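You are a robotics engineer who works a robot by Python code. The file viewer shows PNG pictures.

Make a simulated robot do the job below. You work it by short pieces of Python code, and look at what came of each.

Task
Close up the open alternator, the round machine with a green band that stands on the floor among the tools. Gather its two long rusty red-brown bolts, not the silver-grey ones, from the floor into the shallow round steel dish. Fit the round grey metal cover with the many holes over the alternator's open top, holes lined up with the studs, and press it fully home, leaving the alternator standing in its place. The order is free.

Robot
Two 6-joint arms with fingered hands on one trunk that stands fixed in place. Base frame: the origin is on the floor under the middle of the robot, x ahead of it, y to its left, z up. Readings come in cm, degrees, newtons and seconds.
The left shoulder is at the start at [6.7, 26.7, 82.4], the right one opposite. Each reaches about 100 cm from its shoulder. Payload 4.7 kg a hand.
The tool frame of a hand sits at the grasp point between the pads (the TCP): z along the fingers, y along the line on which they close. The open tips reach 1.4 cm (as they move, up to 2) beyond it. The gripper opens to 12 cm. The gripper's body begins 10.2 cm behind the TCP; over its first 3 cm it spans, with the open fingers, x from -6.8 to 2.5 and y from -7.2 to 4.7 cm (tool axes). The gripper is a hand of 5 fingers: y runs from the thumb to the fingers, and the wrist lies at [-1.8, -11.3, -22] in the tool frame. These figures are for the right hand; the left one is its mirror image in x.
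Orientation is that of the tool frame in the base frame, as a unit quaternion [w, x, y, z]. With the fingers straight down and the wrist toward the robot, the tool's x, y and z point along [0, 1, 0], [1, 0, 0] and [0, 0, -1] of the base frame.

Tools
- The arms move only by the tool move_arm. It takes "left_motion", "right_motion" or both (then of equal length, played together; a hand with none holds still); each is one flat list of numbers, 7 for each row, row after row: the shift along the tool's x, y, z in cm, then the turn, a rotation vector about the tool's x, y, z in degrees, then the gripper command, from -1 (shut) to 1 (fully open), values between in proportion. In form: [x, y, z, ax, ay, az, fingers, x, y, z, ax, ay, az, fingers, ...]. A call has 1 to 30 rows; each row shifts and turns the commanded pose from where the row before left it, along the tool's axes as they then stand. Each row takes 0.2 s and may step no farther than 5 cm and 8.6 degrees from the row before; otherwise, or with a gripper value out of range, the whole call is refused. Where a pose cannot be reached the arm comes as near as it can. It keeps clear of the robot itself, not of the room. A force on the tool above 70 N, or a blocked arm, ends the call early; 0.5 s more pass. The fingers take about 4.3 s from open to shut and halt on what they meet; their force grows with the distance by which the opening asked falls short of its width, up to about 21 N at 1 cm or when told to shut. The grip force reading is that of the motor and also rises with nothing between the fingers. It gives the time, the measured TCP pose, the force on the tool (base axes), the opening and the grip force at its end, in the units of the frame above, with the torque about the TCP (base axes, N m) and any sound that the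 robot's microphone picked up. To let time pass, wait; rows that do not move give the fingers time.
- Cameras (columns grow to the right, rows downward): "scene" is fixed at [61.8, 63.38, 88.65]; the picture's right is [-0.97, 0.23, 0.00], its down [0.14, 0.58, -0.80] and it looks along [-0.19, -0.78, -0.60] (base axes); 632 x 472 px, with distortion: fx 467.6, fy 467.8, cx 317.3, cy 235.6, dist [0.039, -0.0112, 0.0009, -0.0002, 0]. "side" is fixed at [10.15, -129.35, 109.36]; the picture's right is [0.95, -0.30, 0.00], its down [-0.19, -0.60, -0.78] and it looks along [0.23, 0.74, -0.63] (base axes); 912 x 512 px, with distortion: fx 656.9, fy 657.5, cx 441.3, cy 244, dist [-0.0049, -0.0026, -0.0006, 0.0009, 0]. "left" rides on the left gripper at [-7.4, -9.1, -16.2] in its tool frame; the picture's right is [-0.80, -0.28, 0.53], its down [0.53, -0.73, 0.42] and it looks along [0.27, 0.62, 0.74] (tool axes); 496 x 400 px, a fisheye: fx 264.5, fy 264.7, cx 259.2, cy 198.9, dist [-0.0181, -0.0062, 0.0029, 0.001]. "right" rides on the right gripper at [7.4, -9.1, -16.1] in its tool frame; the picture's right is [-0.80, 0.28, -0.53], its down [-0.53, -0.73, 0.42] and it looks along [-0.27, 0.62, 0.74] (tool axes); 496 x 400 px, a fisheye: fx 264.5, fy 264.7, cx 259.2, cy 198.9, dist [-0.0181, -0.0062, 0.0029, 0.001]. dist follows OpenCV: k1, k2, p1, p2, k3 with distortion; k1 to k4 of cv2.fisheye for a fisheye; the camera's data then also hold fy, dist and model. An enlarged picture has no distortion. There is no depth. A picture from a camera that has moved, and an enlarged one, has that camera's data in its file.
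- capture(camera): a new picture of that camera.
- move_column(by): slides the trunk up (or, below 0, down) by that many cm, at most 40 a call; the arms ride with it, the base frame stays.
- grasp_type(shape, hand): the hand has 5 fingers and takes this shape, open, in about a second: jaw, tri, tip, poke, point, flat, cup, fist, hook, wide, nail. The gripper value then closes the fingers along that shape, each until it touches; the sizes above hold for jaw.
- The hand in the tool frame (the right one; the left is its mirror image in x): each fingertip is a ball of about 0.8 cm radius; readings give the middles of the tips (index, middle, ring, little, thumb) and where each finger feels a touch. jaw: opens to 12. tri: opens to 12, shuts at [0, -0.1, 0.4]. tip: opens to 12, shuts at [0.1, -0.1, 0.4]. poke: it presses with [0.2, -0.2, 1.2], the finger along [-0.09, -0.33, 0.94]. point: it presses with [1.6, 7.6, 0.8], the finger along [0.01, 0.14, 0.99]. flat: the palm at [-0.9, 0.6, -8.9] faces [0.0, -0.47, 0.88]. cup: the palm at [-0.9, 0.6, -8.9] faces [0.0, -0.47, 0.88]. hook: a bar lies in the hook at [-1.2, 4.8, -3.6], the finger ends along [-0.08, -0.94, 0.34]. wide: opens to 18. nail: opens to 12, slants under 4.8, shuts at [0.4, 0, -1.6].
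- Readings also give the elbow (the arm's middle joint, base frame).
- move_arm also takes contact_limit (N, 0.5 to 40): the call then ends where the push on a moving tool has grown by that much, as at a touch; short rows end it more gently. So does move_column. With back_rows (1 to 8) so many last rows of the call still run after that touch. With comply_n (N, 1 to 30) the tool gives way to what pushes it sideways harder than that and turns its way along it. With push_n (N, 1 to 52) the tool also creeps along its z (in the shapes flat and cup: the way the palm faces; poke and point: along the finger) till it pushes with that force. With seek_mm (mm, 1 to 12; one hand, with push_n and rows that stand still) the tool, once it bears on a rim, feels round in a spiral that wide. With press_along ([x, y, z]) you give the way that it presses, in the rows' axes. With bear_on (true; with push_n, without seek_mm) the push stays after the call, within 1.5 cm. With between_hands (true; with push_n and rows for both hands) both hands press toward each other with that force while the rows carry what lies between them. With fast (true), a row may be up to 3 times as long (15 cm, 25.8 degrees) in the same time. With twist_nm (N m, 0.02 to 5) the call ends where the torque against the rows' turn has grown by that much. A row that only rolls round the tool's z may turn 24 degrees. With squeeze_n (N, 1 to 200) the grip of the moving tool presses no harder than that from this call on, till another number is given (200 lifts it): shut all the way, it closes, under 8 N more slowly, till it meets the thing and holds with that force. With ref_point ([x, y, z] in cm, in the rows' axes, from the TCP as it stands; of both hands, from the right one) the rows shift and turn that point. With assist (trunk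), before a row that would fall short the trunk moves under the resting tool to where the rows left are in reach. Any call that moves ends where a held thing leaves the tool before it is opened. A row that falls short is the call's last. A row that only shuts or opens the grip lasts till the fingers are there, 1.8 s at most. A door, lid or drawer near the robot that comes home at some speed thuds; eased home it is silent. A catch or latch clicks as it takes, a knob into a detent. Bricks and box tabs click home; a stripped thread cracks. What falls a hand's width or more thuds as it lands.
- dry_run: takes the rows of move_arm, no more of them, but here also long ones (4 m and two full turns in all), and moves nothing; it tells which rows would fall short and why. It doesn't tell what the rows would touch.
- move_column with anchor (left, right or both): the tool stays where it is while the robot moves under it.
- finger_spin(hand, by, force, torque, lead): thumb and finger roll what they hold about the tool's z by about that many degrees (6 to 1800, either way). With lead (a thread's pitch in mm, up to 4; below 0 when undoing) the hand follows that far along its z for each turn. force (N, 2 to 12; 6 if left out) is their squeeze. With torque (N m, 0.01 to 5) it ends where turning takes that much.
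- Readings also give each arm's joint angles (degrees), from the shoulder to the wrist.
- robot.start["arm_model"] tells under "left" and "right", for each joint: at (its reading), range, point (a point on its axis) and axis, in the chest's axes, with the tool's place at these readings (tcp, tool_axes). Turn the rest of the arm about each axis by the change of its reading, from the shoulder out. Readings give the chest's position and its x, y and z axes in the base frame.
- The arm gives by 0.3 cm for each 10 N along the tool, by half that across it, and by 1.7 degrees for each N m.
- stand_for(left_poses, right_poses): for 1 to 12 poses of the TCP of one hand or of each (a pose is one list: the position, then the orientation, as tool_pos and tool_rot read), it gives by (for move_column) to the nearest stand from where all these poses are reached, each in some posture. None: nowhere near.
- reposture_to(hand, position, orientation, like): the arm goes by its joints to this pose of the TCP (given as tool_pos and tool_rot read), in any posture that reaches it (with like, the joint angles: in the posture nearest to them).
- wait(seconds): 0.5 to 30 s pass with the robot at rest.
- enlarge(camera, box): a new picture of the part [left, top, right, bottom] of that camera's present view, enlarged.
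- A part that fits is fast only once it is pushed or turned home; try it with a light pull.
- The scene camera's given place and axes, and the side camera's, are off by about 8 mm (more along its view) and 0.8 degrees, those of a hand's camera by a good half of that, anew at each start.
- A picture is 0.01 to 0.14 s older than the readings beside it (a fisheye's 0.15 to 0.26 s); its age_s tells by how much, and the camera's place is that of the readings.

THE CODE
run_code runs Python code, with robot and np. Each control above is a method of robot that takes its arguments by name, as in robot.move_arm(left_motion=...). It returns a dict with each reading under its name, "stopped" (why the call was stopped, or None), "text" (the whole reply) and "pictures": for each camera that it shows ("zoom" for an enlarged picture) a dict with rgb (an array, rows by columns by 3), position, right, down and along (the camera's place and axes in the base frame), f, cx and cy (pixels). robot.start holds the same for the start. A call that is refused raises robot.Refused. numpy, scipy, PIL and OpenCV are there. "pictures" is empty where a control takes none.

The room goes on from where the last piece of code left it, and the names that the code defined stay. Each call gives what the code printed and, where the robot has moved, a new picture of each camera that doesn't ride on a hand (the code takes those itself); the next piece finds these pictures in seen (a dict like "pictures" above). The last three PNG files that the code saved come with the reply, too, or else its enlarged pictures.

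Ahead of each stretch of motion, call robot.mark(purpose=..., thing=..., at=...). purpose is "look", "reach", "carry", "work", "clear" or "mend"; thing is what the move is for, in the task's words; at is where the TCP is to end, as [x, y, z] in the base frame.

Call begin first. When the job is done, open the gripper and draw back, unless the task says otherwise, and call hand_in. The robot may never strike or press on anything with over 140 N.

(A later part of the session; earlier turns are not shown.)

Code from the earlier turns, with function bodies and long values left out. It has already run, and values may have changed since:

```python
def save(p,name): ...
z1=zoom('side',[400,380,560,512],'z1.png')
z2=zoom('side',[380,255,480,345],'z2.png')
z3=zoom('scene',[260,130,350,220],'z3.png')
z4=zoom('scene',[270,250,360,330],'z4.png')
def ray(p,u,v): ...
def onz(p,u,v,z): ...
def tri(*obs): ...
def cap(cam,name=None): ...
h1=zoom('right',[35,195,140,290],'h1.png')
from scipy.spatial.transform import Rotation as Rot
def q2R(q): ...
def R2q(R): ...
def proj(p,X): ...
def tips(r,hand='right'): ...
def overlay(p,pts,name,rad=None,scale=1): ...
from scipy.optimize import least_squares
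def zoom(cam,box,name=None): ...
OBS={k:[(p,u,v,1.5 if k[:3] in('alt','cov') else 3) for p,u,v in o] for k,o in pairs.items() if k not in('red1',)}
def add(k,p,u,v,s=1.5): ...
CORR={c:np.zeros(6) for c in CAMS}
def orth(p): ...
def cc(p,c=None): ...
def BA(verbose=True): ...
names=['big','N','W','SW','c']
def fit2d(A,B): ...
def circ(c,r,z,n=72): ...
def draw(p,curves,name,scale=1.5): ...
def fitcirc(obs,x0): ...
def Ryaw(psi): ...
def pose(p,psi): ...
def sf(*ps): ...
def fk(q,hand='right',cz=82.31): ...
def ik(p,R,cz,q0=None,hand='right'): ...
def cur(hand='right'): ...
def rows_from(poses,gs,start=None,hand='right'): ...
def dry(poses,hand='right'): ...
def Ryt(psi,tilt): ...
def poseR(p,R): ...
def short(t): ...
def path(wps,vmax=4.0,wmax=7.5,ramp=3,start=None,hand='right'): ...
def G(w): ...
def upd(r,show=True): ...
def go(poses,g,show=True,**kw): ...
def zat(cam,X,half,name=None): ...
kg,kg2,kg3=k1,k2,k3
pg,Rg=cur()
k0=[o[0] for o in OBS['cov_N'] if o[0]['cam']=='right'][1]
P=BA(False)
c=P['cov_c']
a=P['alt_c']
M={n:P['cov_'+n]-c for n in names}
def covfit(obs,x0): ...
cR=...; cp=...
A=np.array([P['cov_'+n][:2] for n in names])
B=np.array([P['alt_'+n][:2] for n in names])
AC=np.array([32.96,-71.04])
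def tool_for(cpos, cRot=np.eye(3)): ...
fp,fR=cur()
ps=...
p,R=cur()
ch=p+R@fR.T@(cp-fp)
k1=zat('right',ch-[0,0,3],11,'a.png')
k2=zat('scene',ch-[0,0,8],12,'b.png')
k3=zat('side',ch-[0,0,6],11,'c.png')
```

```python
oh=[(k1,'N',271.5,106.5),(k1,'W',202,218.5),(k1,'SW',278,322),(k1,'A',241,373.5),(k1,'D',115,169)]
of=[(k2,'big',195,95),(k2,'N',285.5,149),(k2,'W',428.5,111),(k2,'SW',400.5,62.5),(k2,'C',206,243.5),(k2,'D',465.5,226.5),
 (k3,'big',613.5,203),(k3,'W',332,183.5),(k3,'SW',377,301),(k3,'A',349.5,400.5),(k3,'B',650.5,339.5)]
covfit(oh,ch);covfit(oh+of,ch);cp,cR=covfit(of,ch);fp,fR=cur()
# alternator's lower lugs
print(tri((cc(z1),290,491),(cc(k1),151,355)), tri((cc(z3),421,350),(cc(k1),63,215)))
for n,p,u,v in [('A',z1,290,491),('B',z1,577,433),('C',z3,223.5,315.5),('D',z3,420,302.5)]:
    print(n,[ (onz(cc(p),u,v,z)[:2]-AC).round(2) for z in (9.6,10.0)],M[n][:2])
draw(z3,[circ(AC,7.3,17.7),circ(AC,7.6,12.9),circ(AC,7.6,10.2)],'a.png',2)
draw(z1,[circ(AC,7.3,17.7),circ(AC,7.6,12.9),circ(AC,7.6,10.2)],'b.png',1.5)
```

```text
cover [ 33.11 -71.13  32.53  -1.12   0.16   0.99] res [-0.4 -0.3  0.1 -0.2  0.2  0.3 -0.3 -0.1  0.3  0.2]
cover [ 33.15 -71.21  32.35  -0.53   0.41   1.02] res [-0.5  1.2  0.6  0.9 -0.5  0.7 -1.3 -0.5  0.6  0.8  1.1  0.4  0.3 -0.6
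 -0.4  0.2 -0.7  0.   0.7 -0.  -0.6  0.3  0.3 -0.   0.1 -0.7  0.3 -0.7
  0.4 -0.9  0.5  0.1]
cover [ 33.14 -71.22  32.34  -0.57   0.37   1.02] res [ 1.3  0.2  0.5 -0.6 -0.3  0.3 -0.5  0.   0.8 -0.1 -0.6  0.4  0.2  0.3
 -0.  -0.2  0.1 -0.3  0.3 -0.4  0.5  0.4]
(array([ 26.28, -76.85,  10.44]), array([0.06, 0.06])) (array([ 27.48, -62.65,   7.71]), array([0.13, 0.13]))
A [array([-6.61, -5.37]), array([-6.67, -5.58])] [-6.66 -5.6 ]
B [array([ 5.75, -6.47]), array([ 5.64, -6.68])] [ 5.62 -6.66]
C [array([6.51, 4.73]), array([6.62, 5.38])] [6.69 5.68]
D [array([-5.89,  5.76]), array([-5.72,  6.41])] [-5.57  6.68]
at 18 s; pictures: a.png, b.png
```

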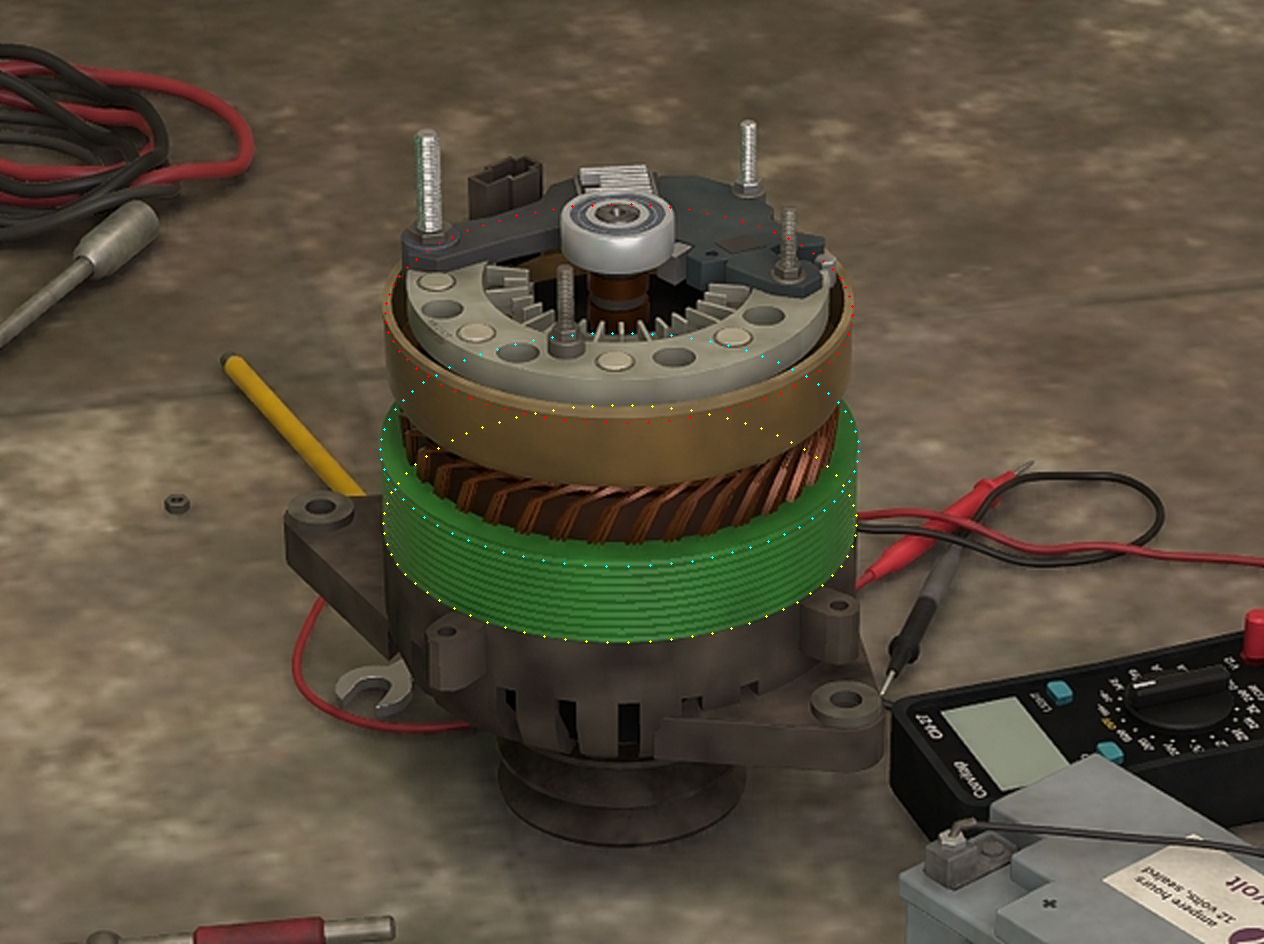

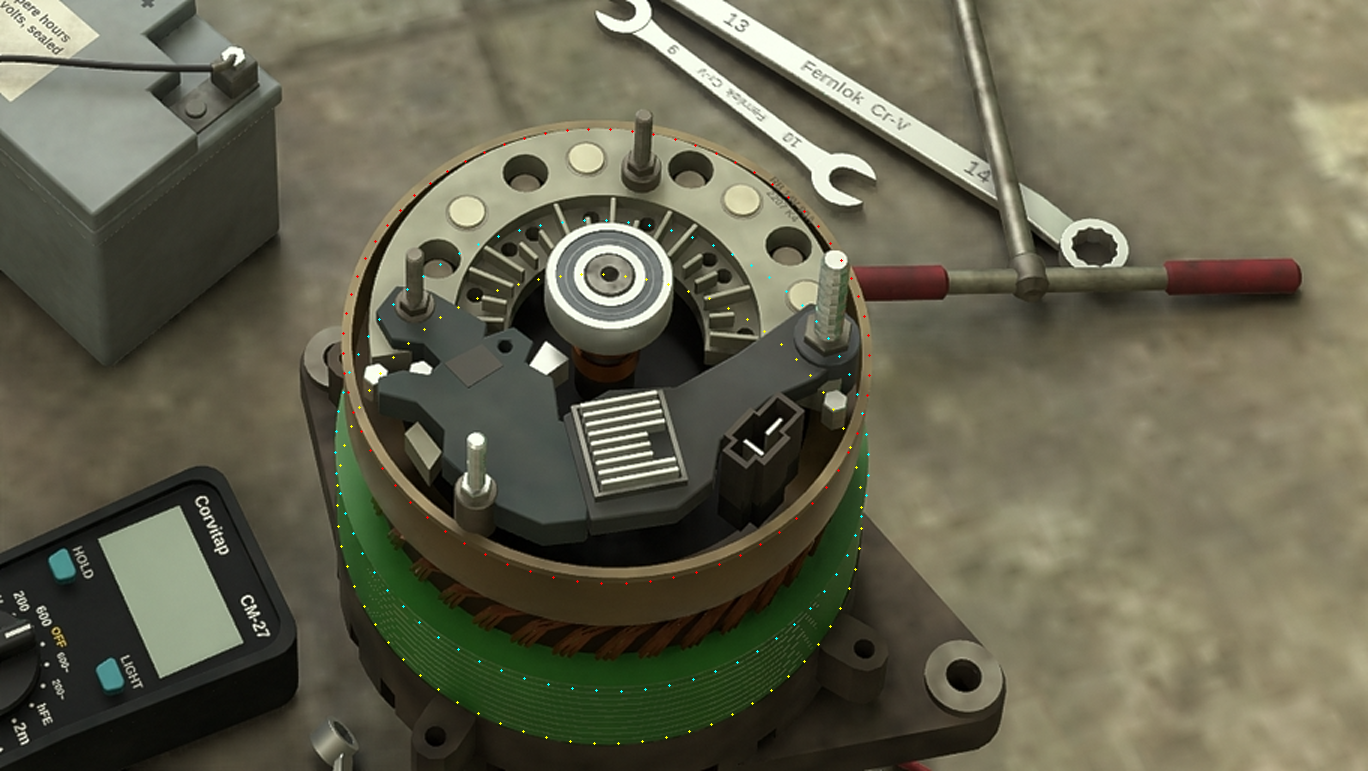

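```python
ps=path([tool_for([AC[0],AC[1],30.5]),tool_for([AC[0],AC[1],27.15])],vmax=1.0,ramp=2)
r=go(ps,-1,contact_limit=4)
def look3():
    global ch,k1,k2,k3
    p,R=cur();ch=p+R@fR.T@(cp-fp);print('pred',ch)
    k1=zat('right',ch-[0,0,3],11,'a.png');k2=zat('scene',ch-[0,0,6],10,'b.png');k3=zat('side',ch-[0,0,6],11,'c.png')
look3()
```

```text
t: 20.4
right_tool_pos: [32.87, -70.77, 27.22]
right_tool_rot: [0.009, 0.533, 0.846, 0.016]
right_contact_force: [0.6, 0.2, -4.8]
right_ft_torque: [-0.01, 0.03, 0.02]
right_grip_width: 3.34
right_grip_force: 20.6
right_shape: tri
right_fingertips: [[1.03, 2.47, 0.52], [-0.9, 2.6, 0.52], [-3.0, -0.54, -7.83], [-4.45, -0.57, -8.41], [0.06, -2.61, 0.35]]
right_touch: [[0.8, 2.02, 0.55], [-0.86, 2.13, 0.53], -, -, [-0.08, -1.96, 0.41]]
right_joint angles: [-24.1, 64.2, 0.0, 77.3, 114.5, -41.7, -73.9]
right_elbow: [-2.96, -64.63, 65.08]
right joints allow a turn about the tool's z of: [20.0, -120.0]
trunk travel left (down, up): [-30.0, 64.0]
chest position: [0.2, -0.13, 82.31] | stopped: None
pred [ 33.03 -71.07  26.94]
at 20 s; pictures: scene, side, a.png, b.png, c.png
```

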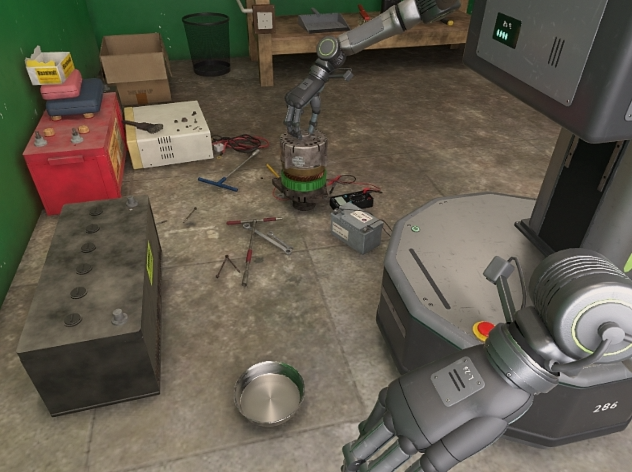

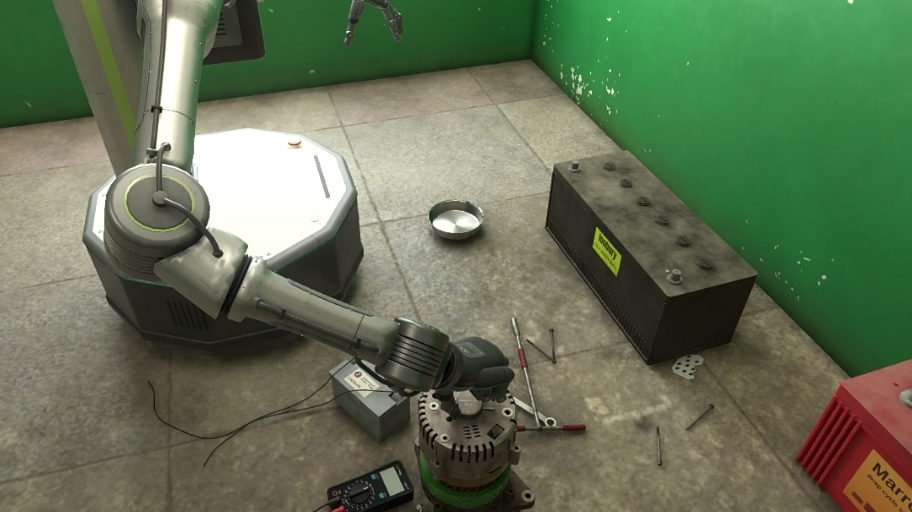

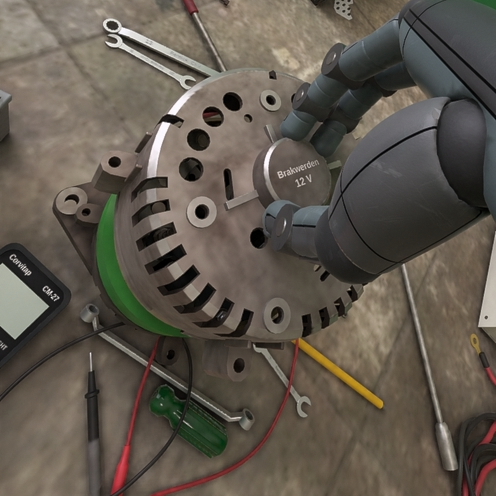

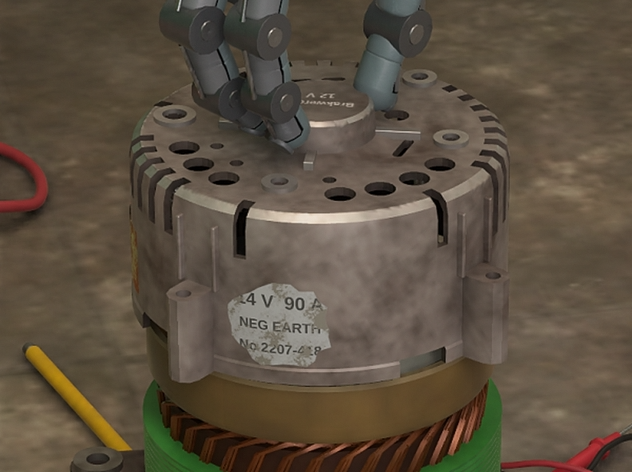

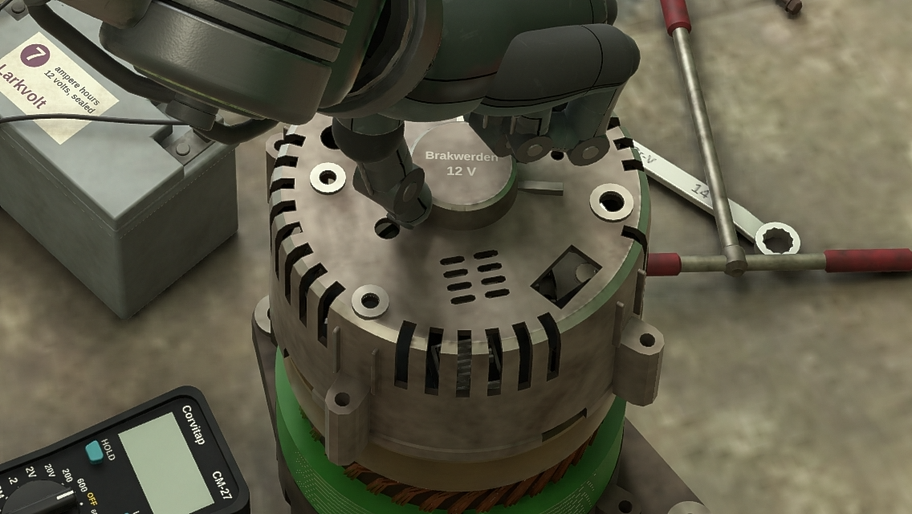

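```python
oh=[(k1,'N',270.5,100),(k1,'W',201.5,212),(k1,'SW',277,315),(k1,'A',240,365.5),(k1,'D',115,162)]
of=[(k2,'big',174,114),(k2,'N',279.5,181.5),(k2,'W',451,136.5),(k2,'SW',420,76),(k2,'C',183.5,293),(k2,'D',493,275),
 (k3,'big',612,202),(k3,'W',327.5,177.5),(k3,'SW',370,301),(k3,'A',342.5,399.5),(k3,'B',647.5,339.5)]
covfit(oh,ch);covfit(oh+of,ch);cp,cR=covfit(of,ch);fp,fR=cur()
print('bottom centre',cp+cR@[0,0,-8.76])
```

```text
cover [ 33.09 -70.92  27.21  -0.25  -0.35   0.04] res [-0.1 -0.2  0.1 -0.2  0.1  0.2 -0.2 -0.1  0.1  0.3]
cover [ 33.04 -70.97  27.11   0.29   0.07   0.07] res [-0.9  1.2 -0.6  1.4 -1.1  1.9 -2.1  1.3 -1.3  1.3  0.5  0.6 -0.6 -0.7
 -0.8  0.1 -1.2  0.4 -0.1 -0.3 -0.9  0.   0.3 -1.   0.9 -1.2  1.1 -0.9
  0.4 -1.3  0.6  0. ]
cover [ 33.01 -70.99  27.1    0.06   0.04   0.08] res [ 1.2  0.2  0.2 -0.5 -0.1  0.2 -0.6 -0.1  0.5 -0.2 -0.4  0.4 -0.2 -0.3
  0.2 -0.1  0.5 -0.2 -0.  -0.3  0.3  0.8]
bottom centre [ 33.   -70.98  18.34]
at 20 s; pictures: none, as the robot has not moved
```

```python
ps=[tool_for([AC[0],AC[1],z]) for z in np.arange(26.8,21.6,-0.3)]
r=go(ps,-1,contact_limit=6)
look3()
```

```text
t: 24.2
right_tool_pos: [32.84, -70.75, 23.29]
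right_tool_rot: [0.008, 0.533, 0.846, 0.014]
right_contact_force: [0.1, 0.8, -2.3]
right_ft_torque: [-0.01, 0.12, 0.04]
right_grip_width: 3.38
right_grip_force: 21.3
right_shape: tri
right_fingertips: [[1.03, 2.47, 0.52], [-1.06, 2.48, 0.43], [-3.0, -0.54, -7.83], [-4.45, -0.57, -8.41], [0.07, -2.78, 0.32]]
right_touch: [[0.78, 1.98, 0.48], [-1.05, 2.05, 0.37], -, -, [-0.06, -2.05, 0.42]]
right_joint angles: [-20.2, 59.1, 0.0, 71.0, 111.6, -44.2, -77.7]
right_elbow: [-1.6, -62.95, 61.53]
right joints allow a turn about the tool's z of: [20.0, -110.0]
trunk travel left (down, up): [-30.0, 64.0]
chest position: [0.19, -0.09, 82.3]
stopped in row 16 (right hand): the force on the tool changed by as much as was asked; the commanded pose now lies on the row's line, as far along as the tool got | stopped: stopped in row 16 (right hand): the force on the tool changed by as much as was asked; the commanded pose now lies on the row's line, as far along as the tool got
pred [ 32.98 -70.97  23.17]
at 24 s; pictures: scene, side, a.png, b.png, c.png
```

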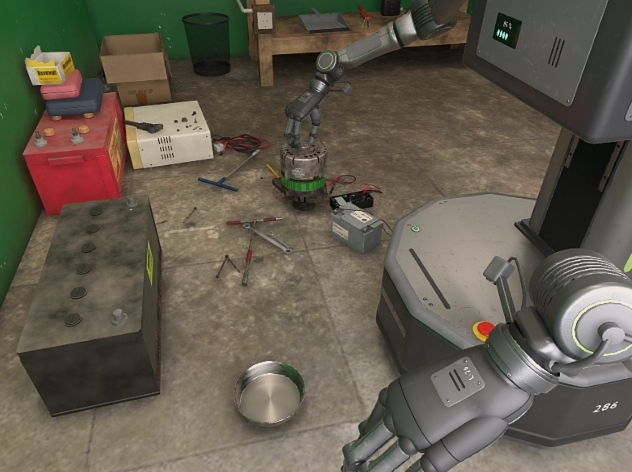

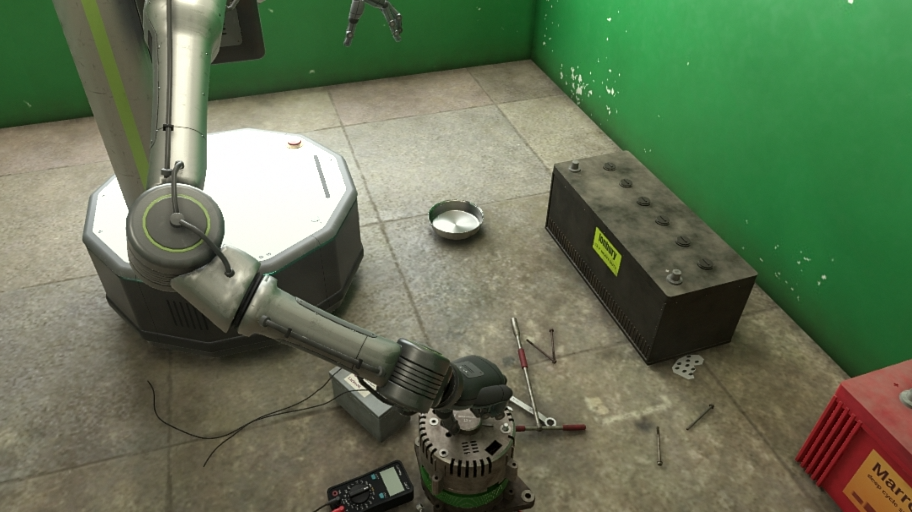

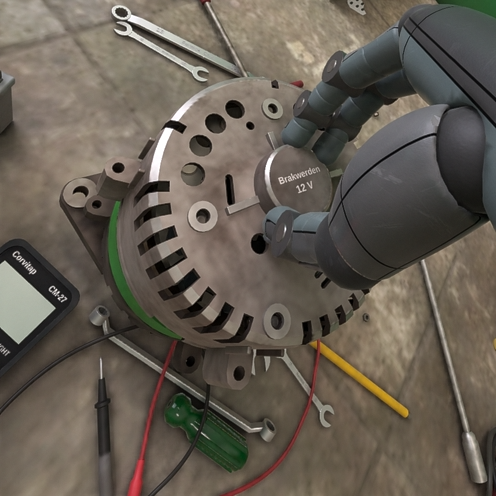

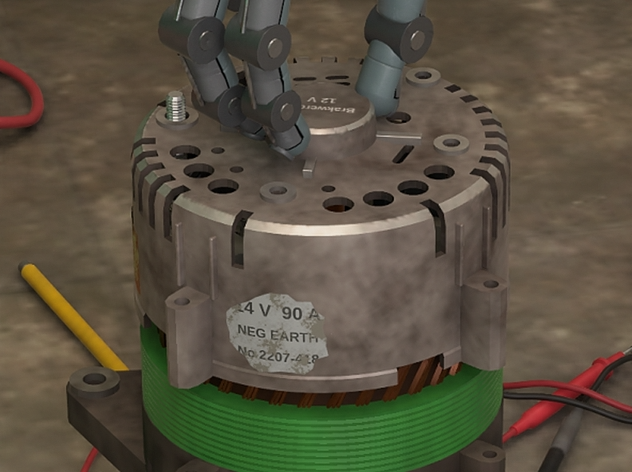

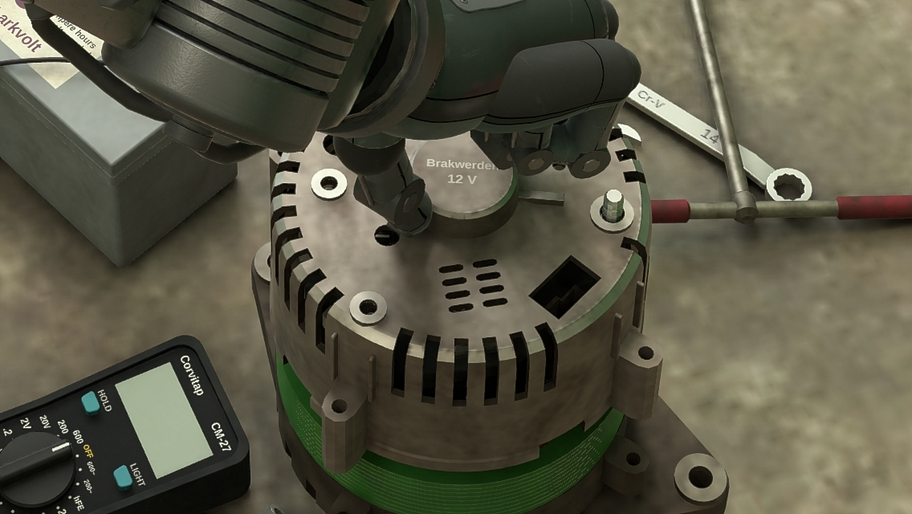

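```python
oh=[(k1,'N',272.5,109),(k1,'W',203,215.5),(k1,'SW',277,321),(k1,'A',240,373),(k1,'D',118.5,167)]
of=[(k2,'N',278,190),(k2,'W',451.5,142),(k2,'SW',423.5,75.5),(k2,'C',181,301),(k2,'D',491.5,284),
 (k3,'big',612,213),(k3,'W',329,183),(k3,'SW',367.5,307.5),(k3,'A',339,406),(k3,'B',646,353)]
covfit(oh,ch);covfit(oh+of,ch);cp2,cR2=covfit(of,ch)
for n in names[:4]: print(n,cp2+cR2@M[n]-P['alt_'+n])
print('alt moved?',onz(cc(k3),701,477,7.7),onz(cc(z1),643,450,7.7),onz(cc(k3),633,459,10.1),onz(cc(z1),577,433,10.1),onz(cc(k2),94,379,7.7),onz(cc(z3),160,253.5,7.7))
m1=zat('right',cp2+M['W'],2,'a.png');m2=zat('right',cp2+M['SW'],2,'b.png');m3=zat('right',cp2+M['N'],2,'c.png')
```

```text
cover [ 33.   -71.12  23.2   -1.5    0.72  -1.41] res [ 0.1 -0.7  0.2  0.2  0.1 -0.3 -0.7  0.2  0.3  0.6]
cover [ 32.97 -71.08  23.18  -1.63   0.58  -1.29] res [-0.9 -0.9 -1.   0.2 -0.8 -0.6 -1.2 -0.1 -0.6  0.9 -0.1 -0.1 -0.2  0.2
 -0.1 -1.   0.9 -0.7 -1.1 -0.4  0.4  0.2  0.3  0.2  0.8 -0.4  0.2  0.
  0.5  0.7]
cover [ 32.96 -71.06  23.17  -1.4    0.54  -1.27] res [ 0.2  0.1  0.1  0.6  0.1 -0.   1.1 -0.5 -0.8 -0.1  0.1  0.  -0.  -0.1
  0.6 -0.3 -0.1 -0.2  0.1  0.4]
big [-0.06 -0.12 -1.03]
N [ 0.13 -0.12  0.33]
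W [0.03 0.11 0.42]
SW [-0.09  0.07  0.54]
alt moved? [ 41.66 -78.11   7.7 ] [ 41.66 -78.1    7.7 ] [ 38.53 -77.74  10.1 ] [ 38.57 -77.77  10.1 ] [ 41.66 -78.12   7.7 ] [ 41.65 -78.12   7.7 ]
at 24 s; pictures: a.png, b.png, c.png
```

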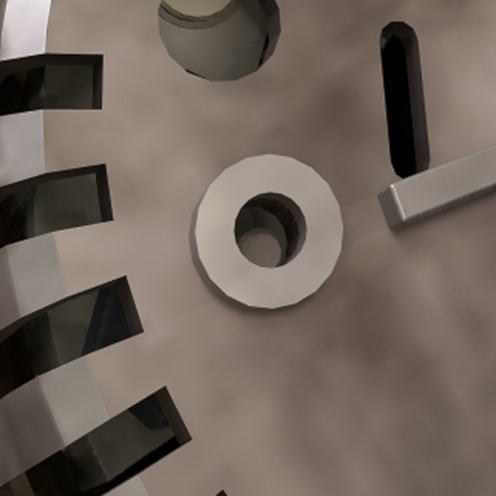

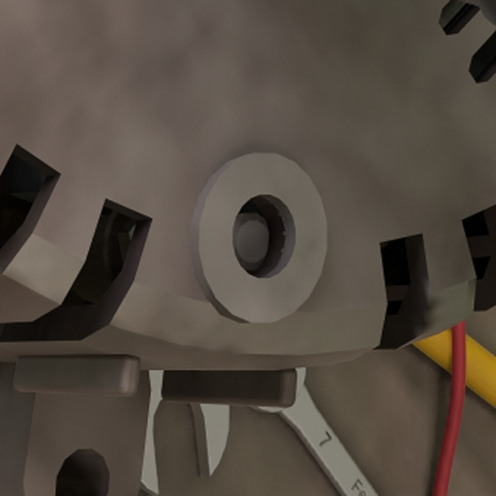

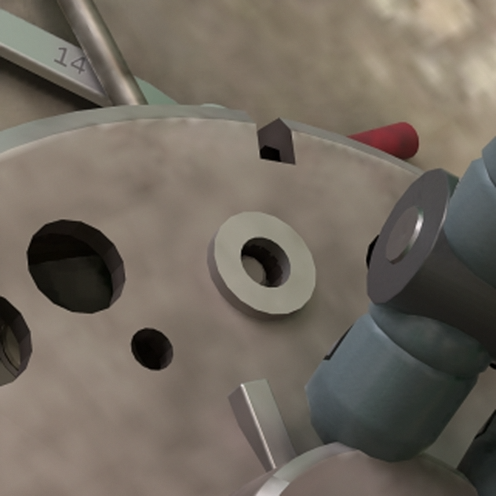

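```python
for n,m,h,s in [('W',m1,(270,230),(261,250)),('SW',m2,(264,236),(247,238)),('N',m3,(266,262),(249,272))]:
    zh=(cp2+cR2@M[n])[2]
    H=onz(cc(m),*h,zh);S=onz(cc(m),*s,P['alt_'+n][2]);print(n,'hole-stud',H-S,ray(cc(m),*h)[1])
zh=(cp2+cR2@M['W'])[2]
print('hole d',np.linalg.norm(onz(cc(m1),234,230,zh)-onz(cc(m1),307,230,zh)),'stud d',np.linalg.norm(onz(cc(m2),247,212,21.5)-onz(cc(m2),247,264,21.5)))
```

```text
W hole-stud [0.02 0.12 0.42] [ 0.37 -0.06 -0.93]
SW hole-stud [-0.06  0.09  0.54] [ 0.34 -0.35 -0.87]
N hole-stud [ 0.05 -0.04  0.33] [ 0.63  0.05 -0.77]
hole d 0.717379339373478 stud d 0.4524732434916483
at 24 s; pictures: none, as the robot has not moved
```

```python
cp,cR=cp2,cR2;fp,fR=cur()
Rt=Rot.from_rotvec(np.radians([-0.4,0.15,-0.1])).as_matrix()
ps=[tool_for([AC[0],-71.06,z],Rt) for z in (23.2,23.2,23.05,22.85,22.65,22.45,22.25,22.05,21.85,21.65)]
r=go(ps,-1,contact_limit=10)
look3()
```

```text
t: 26.3
right_tool_pos: [32.93, -70.88, 23.03]
right_tool_rot: [0.008, 0.527, 0.849, 0.025]
right_contact_force: [-0.6, -0.4, -1.3]
right_ft_torque: [0.03, 0.03, 0.03]
right_grip_width: 3.41
right_grip_force: 20.9
right_shape: tri
right_fingertips: [[0.99, 2.37, 0.51], [-1.06, 2.48, 0.43], [-3.0, -0.54, -7.83], [-4.45, -0.57, -8.41], [-0.06, -2.67, 0.25]]
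right_touch: [[0.8, 1.88, 0.46], [-1.02, 2.02, 0.48], -, -, [-0.14, -2.11, 0.27]]
right_joint angles: [-19.4, 58.7, 0.0, 69.0, 113.7, -45.9, -80.9]
right_elbow: [-1.26, -62.87, 60.73]
right joints allow a turn about the tool's z of: [30.0, -110.0]
trunk travel left (down, up): [-30.0, 64.0]
chest position: [0.18, -0.09, 82.29]
stopped in row 8 (right hand): the force on the tool changed by as much as was asked; the commanded pose now lies on the row's line, as far along as the tool got | stopped: stopped in row 8 (right hand): the force on the tool changed by as much as was asked; the commanded pose now lies on the row's line, as far along as the tool got
pred [ 33.06 -71.18  22.9 ]
at 26 s; pictures: scene, side, a.png, b.png, c.png
```

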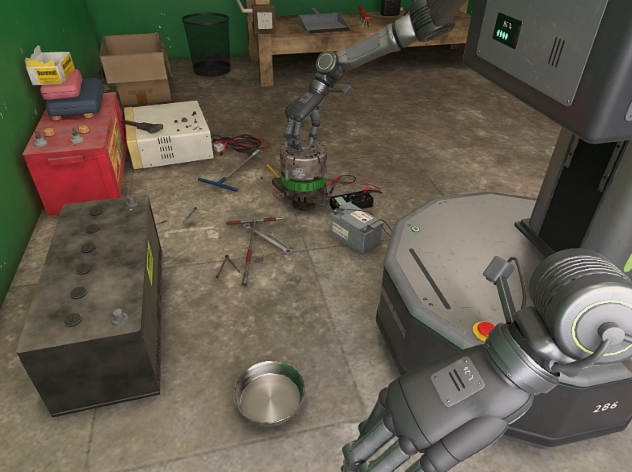

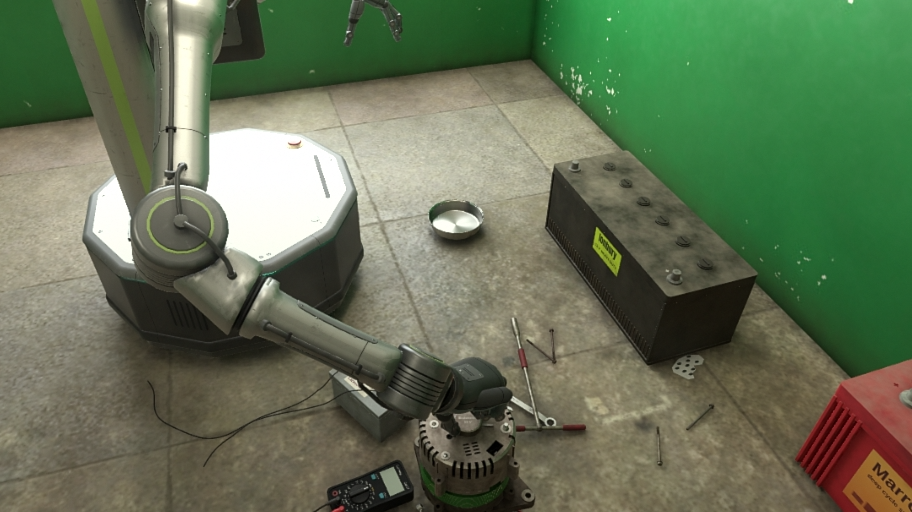

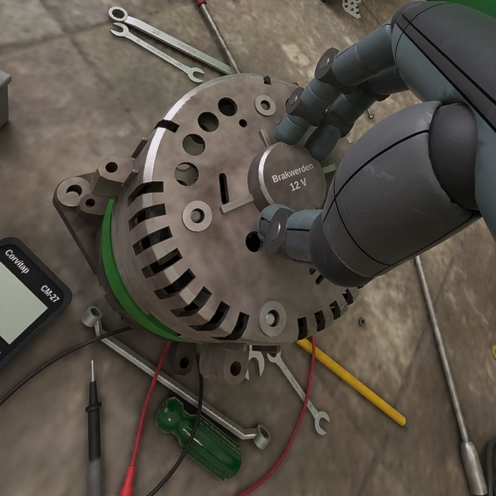

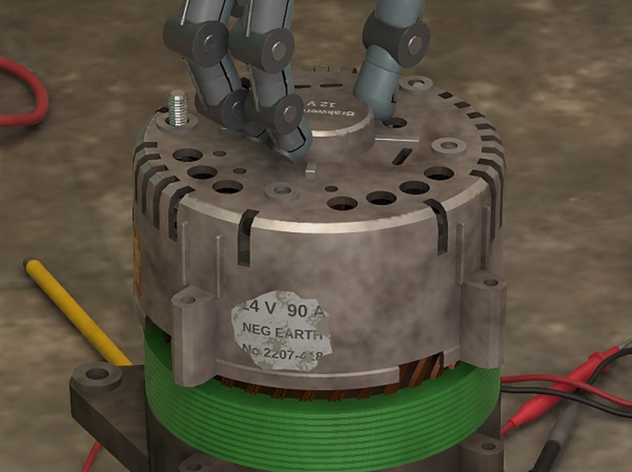

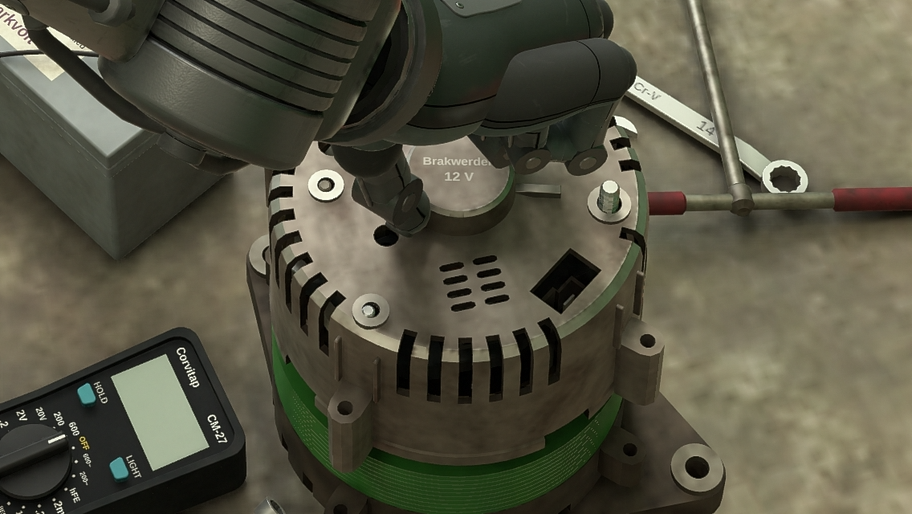

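```python
oh=[(k1,'N',265.5,105),(k1,'W',197,215.5),(k1,'SW',272.5,318.5),(k1,'A',235,368.5),(k1,'D',111,166.5)]
of=[(k2,'N',282,189.5),(k2,'W',448.5,145),(k2,'SW',416.5,83),(k2,'C',187,299),(k2,'D',491,282),
 (k3,'big',608.5,205),(k3,'W',326,185.5),(k3,'SW',371,310.5),(k3,'A',345,408),(k3,'B',648,341)]
covfit(oh,ch);covfit(oh+of,ch);cp2,cR2=covfit(of,ch)
for n in names[:4]: print(n,cp2+cR2@M[n]-P['alt_'+n])
print('alt moved?',onz(cc(k3),697,467,7.7),onz(cc(k2),97,374,7.7))
m1=zat('right',cp2+M['W'],2,'a.png');m2=zat('right',cp2+M['SW'],2,'b.png');m3=zat('right',cp2+M['N'],2,'c.png')
```

```text
cover [ 32.98 -71.15  22.95   0.43  -0.44   0.96] res [-0.3 -0.4  0.3  0.1 -0.2 -0.  -0.1  0.2  0.2  0.1]
cover [ 32.98 -71.14  22.89   0.14  -0.68   0.92] res [-0.8  0.  -0.4  0.3 -1.  -0.1 -0.3  0.   0.3  0.7  0.1  0.   0.1 -0.
 -0.8 -0.1  0.9 -0.4 -1.  -0.2  1.1 -0.8  0.1 -0.7 -0.1  0.  -0.2  0.1
 -0.2  0.8]
cover [ 32.97 -71.14  22.89   0.09  -0.73   0.93] res [ 0.3  0.2  0.2  0.2 -0.6  0.   1.  -0.3 -0.9  0.1  0.9 -0.8 -0.1 -0.5
 -0.2  0.1 -0.2  0.2 -0.2  0.8]
big [ 0.08  0.04 -1.26]
N [ 0.   -0.07  0.22]
W [-0.01 -0.13  0.08]
SW [ 0.11 -0.17  0.04]
alt moved? [ 41.69 -78.03   7.7 ] [ 41.7  -78.02   7.7 ]
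at 26 s; pictures: a.png, b.png, c.png
```

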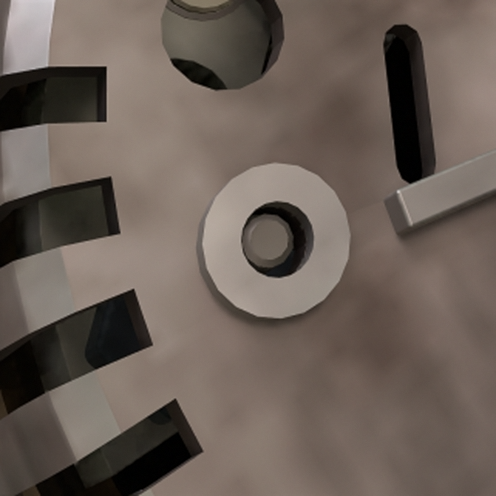

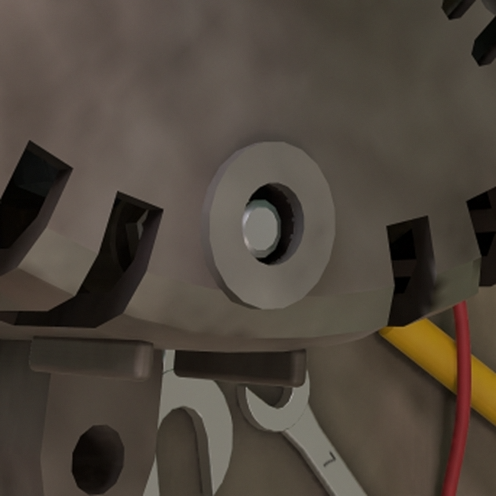

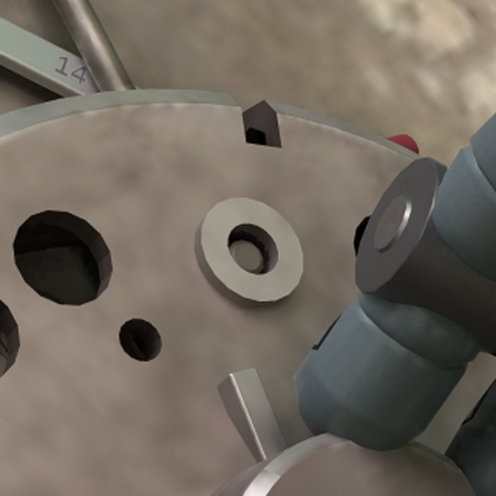

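```python
cp,cR=cp2,cR2;fp,fR=cur()
robot.mark(purpose='work',thing='round grey metal cover',at=[32.9,-70.85,21.7])
r=upd(robot.move_arm(right_motion=[0,0,0,0,0,0,-1]*10,push_n=25,press_along=[float(x) for x in fR.T@[0,0,-1]]))
look3()
```

```text
t: 28.4
right_tool_pos: [32.86, -70.85, 22.78]
right_tool_rot: [0.009, 0.526, 0.85, 0.022]
right_contact_force: [-1.0, 0.4, 20.0]
right_mean force: [-1.23, -0.09, 14.78]
right_ft_torque: [-0.03, 0.1, -0.01]
right_grip_width: 3.5
right_grip_force: 20.6
right_shape: tri
right_fingertips: [[1.05, 2.42, 0.41], [-1.06, 2.48, 0.43], [-3.0, -0.54, -7.83], [-4.45, -0.57, -8.41], [-0.06, -2.67, 0.25]]
right_touch: [[0.84, 1.95, 0.58], [-0.96, 2.0, 0.59], -, -, [0.12, -2.28, 0.61]]
right_joint angles: [-18.8, 58.1, 0.0, 68.0, 113.3, -46.4, -81.4]
right_elbow: [-0.82, -62.47, 60.55]
right joints allow a turn about the tool's z of: [30.0, -110.0]
trunk travel left (down, up): [-30.0, 64.0]
chest position: [-0.09, 0.17, 82.41] | stopped: None
pred [ 32.9  -71.11  22.64]
at 28 s; pictures: scene, side, a.png, b.png, c.png
```

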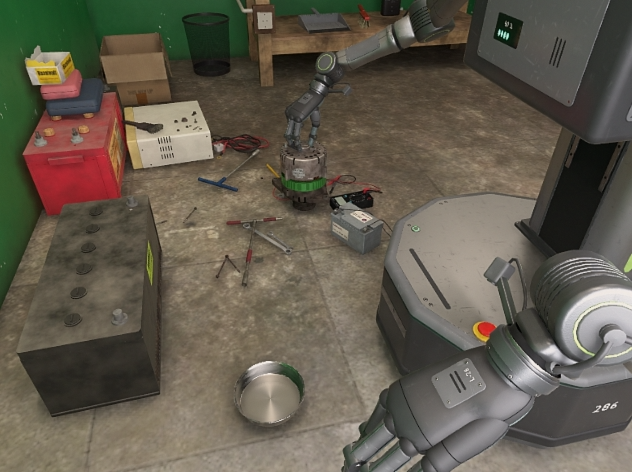

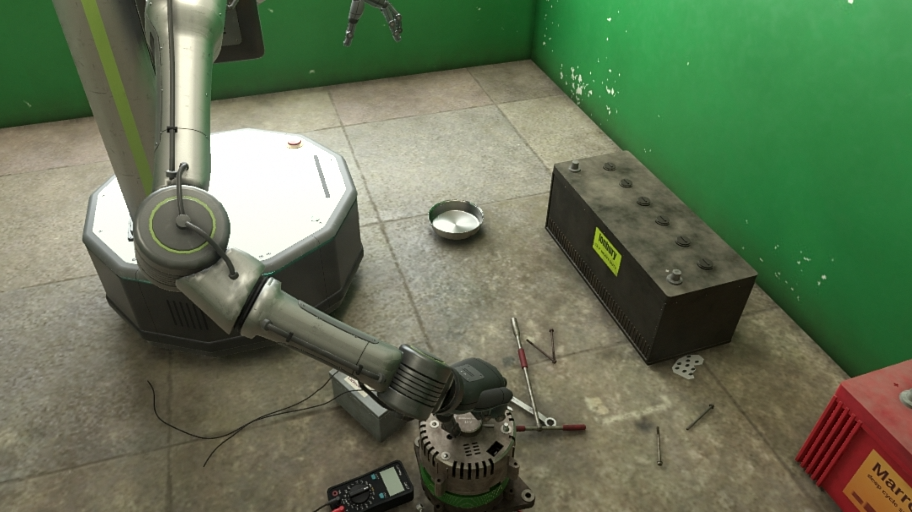

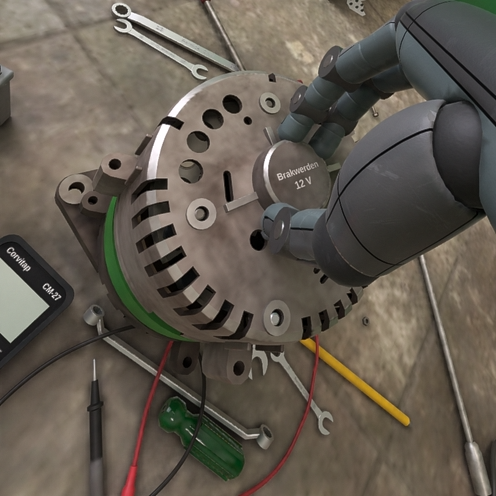

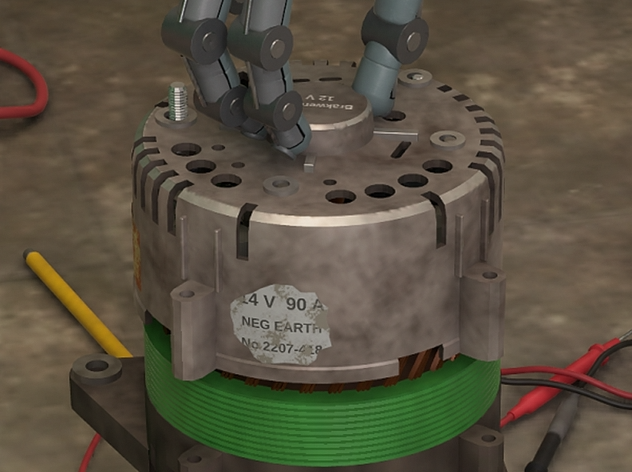

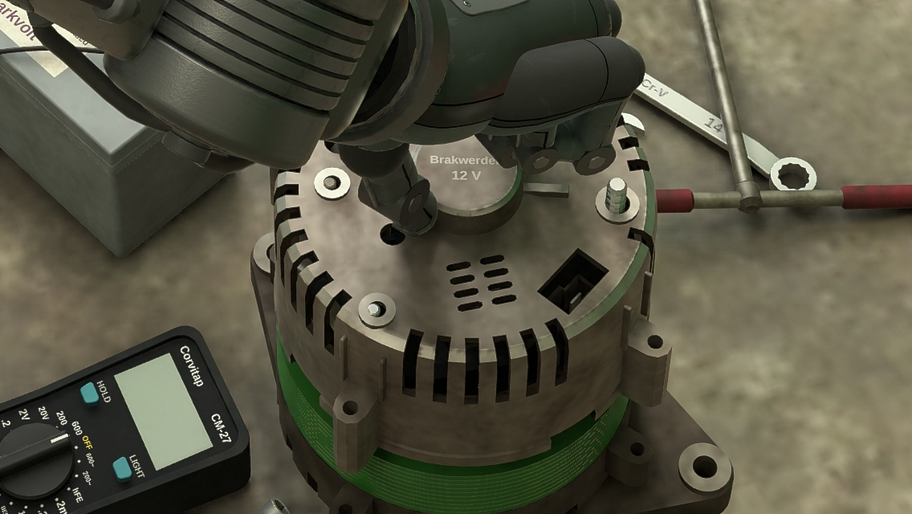

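```python
r=upd(robot.move_arm(right_motion=[0,0,0,0,0,0,-1]*18,push_n=46,press_along=[float(x) for x in cur()[1].T@[0,0,-1]]))
look3()
```

```text
t: 32.3
right_tool_pos: [33.03, -70.89, 22.59]
right_tool_rot: [0.006, 0.524, 0.851, 0.017]
right_contact_force: [-5.5, 0.6, 40.8]
right_mean force: [-5.19, 0.8, 38.44]
right_ft_torque: [-0.16, 0.58, 0.03]
right_grip_width: 3.56
right_grip_force: 21.0
right_shape: tri
right_fingertips: [[1.07, 2.3, 0.48], [-1.05, 2.5, 0.31], [-3.0, -0.54, -7.83], [-4.45, -0.57, -8.41], [0.16, -2.73, 0.34]]
right_touch: [[0.79, 1.88, 0.47], [-1.03, 1.94, 0.5], -, -, [0.21, -2.63, 0.75]]
right_joint angles: [-18.0, 57.8, 0.0, 67.3, 112.0, -47.1, -80.9]
right_elbow: [-0.84, -62.54, 60.1]
right joints allow a turn about the tool's z of: [30.0, -110.0]
trunk travel left (down, up): [-30.0, 64.0]
chest position: [-0.11, 0.28, 82.38] | stopped: None
pred [ 33.07 -71.15  22.45]
at 32 s; pictures: scene, side, a.png, b.png, c.png
```

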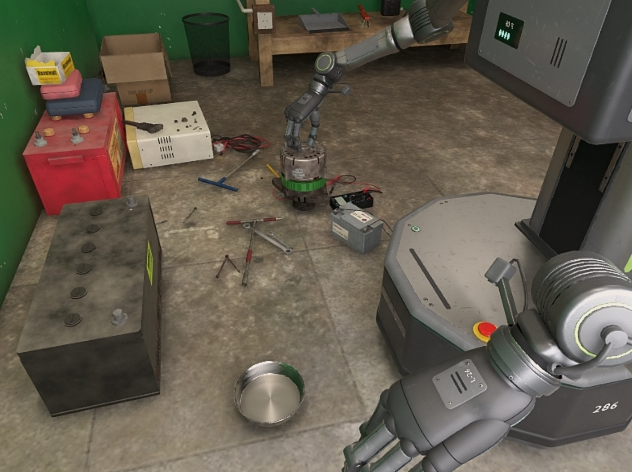

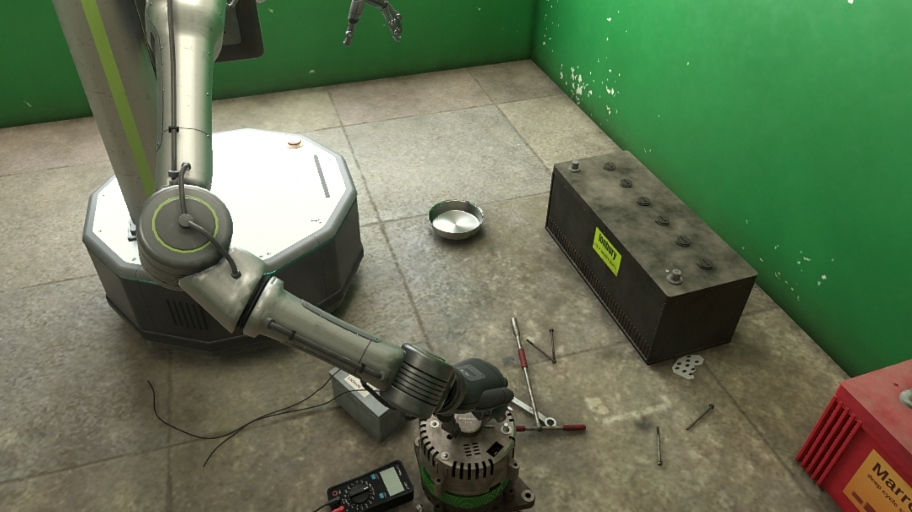

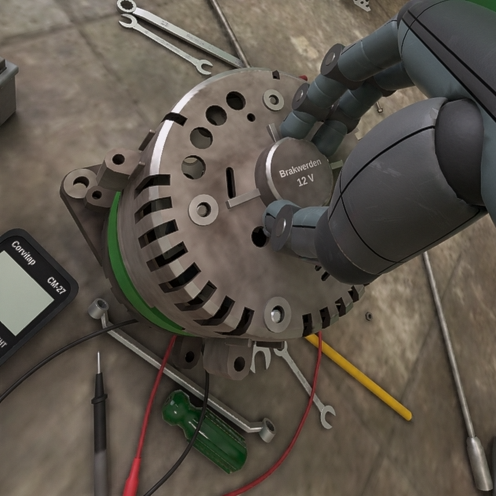

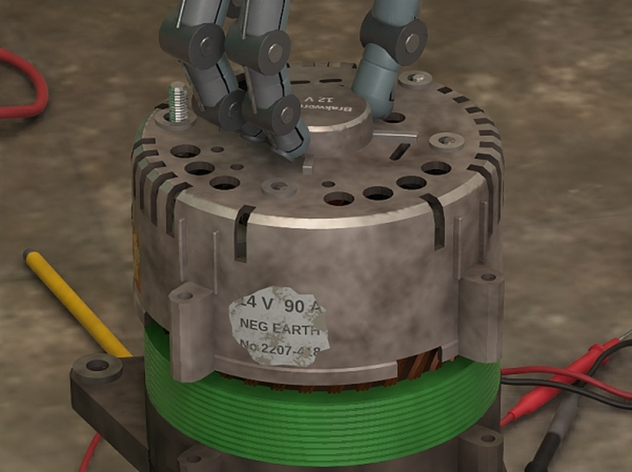

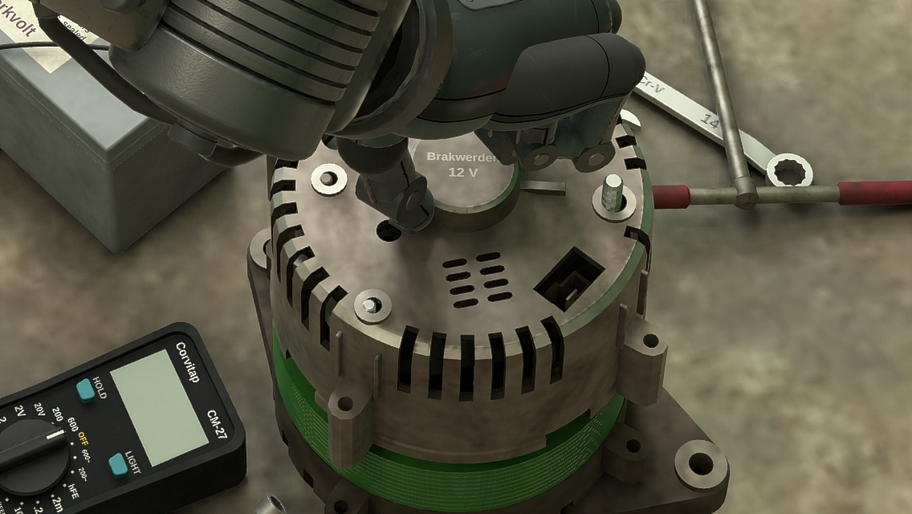

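```python
oh=[(k1,'N',274,99.5),(k1,'W',203.5,210),(k1,'SW',277.5,314.5),(k1,'A',240,363.5),(k1,'D',118.5,159.5)]
of=[(k2,'N',279,186.5),(k2,'W',446,140.5),(k2,'SW',415,78),(k2,'C',184.5,296),(k2,'D',488,277),
 (k3,'big',614,203),(k3,'W',328.5,179.5),(k3,'SW',372.5,305.5),(k3,'A',345,403.5),(k3,'B',651,340.5)]
covfit(oh,ch);covfit(oh+of,ch);cp2,cR2=covfit(of,ch)
for n in names[:4]: print(n,cp2+cR2@M[n]-P['alt_'+n])
print('alt moved?',onz(cc(k3),701.5,464,7.7),onz(cc(k2),97,366,7.7),onz(cc(k2),488,438.5,10.2),onz(cc(z3),420,302.5,10.2))
m1=zat('right',cp2+M['W'],2,'a.png');m2=zat('right',cp2+M['SW'],2,'b.png');m3=zat('side',cp2+M['big'],2,'c.png')
```

```text
cover [ 33.14 -71.08  22.86   0.39  -0.57   0.62] res [-0.3 -0.3  0.1  0.1  0.   0.  -0.2  0.1  0.3 -0. ]
cover [ 33.11 -71.12  22.71   0.45   0.01   0.39] res [-1.3  1.6 -0.7  1.2 -1.4  1.3 -2.1  1.8 -0.6  1.1 -0.7 -0.4 -0.3 -0.1
 -0.7  0.8  0.4 -0.3 -0.6 -0.2  1.  -1.4  1.3 -1.9  1.2 -0.5  0.6 -0.8
  0.3  0.2]
cover [ 33.07 -71.14  22.71   0.05  -0.08   0.36] res [ 0.1 -0.1  0.5  0.1  0.1  0.1  0.9 -0.3 -0.3  0.4  0.3 -0.8  0.5 -0.8
  0.3  0.1  0.1  0.3  0.1  1. ]
big [ 0.14 -0.01 -1.5 ]
N [ 0.13 -0.09  0.01]
W [ 0.1  -0.08 -0.04]
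SW [ 0.15 -0.12 -0.07]
alt moved? [ 41.69 -78.07   7.7 ] [ 41.7  -78.01   7.7 ] [ 27.33 -64.28  10.2 ] [ 27.33 -64.3   10.2 ]
at 32 s; pictures: a.png, b.png, c.png
```

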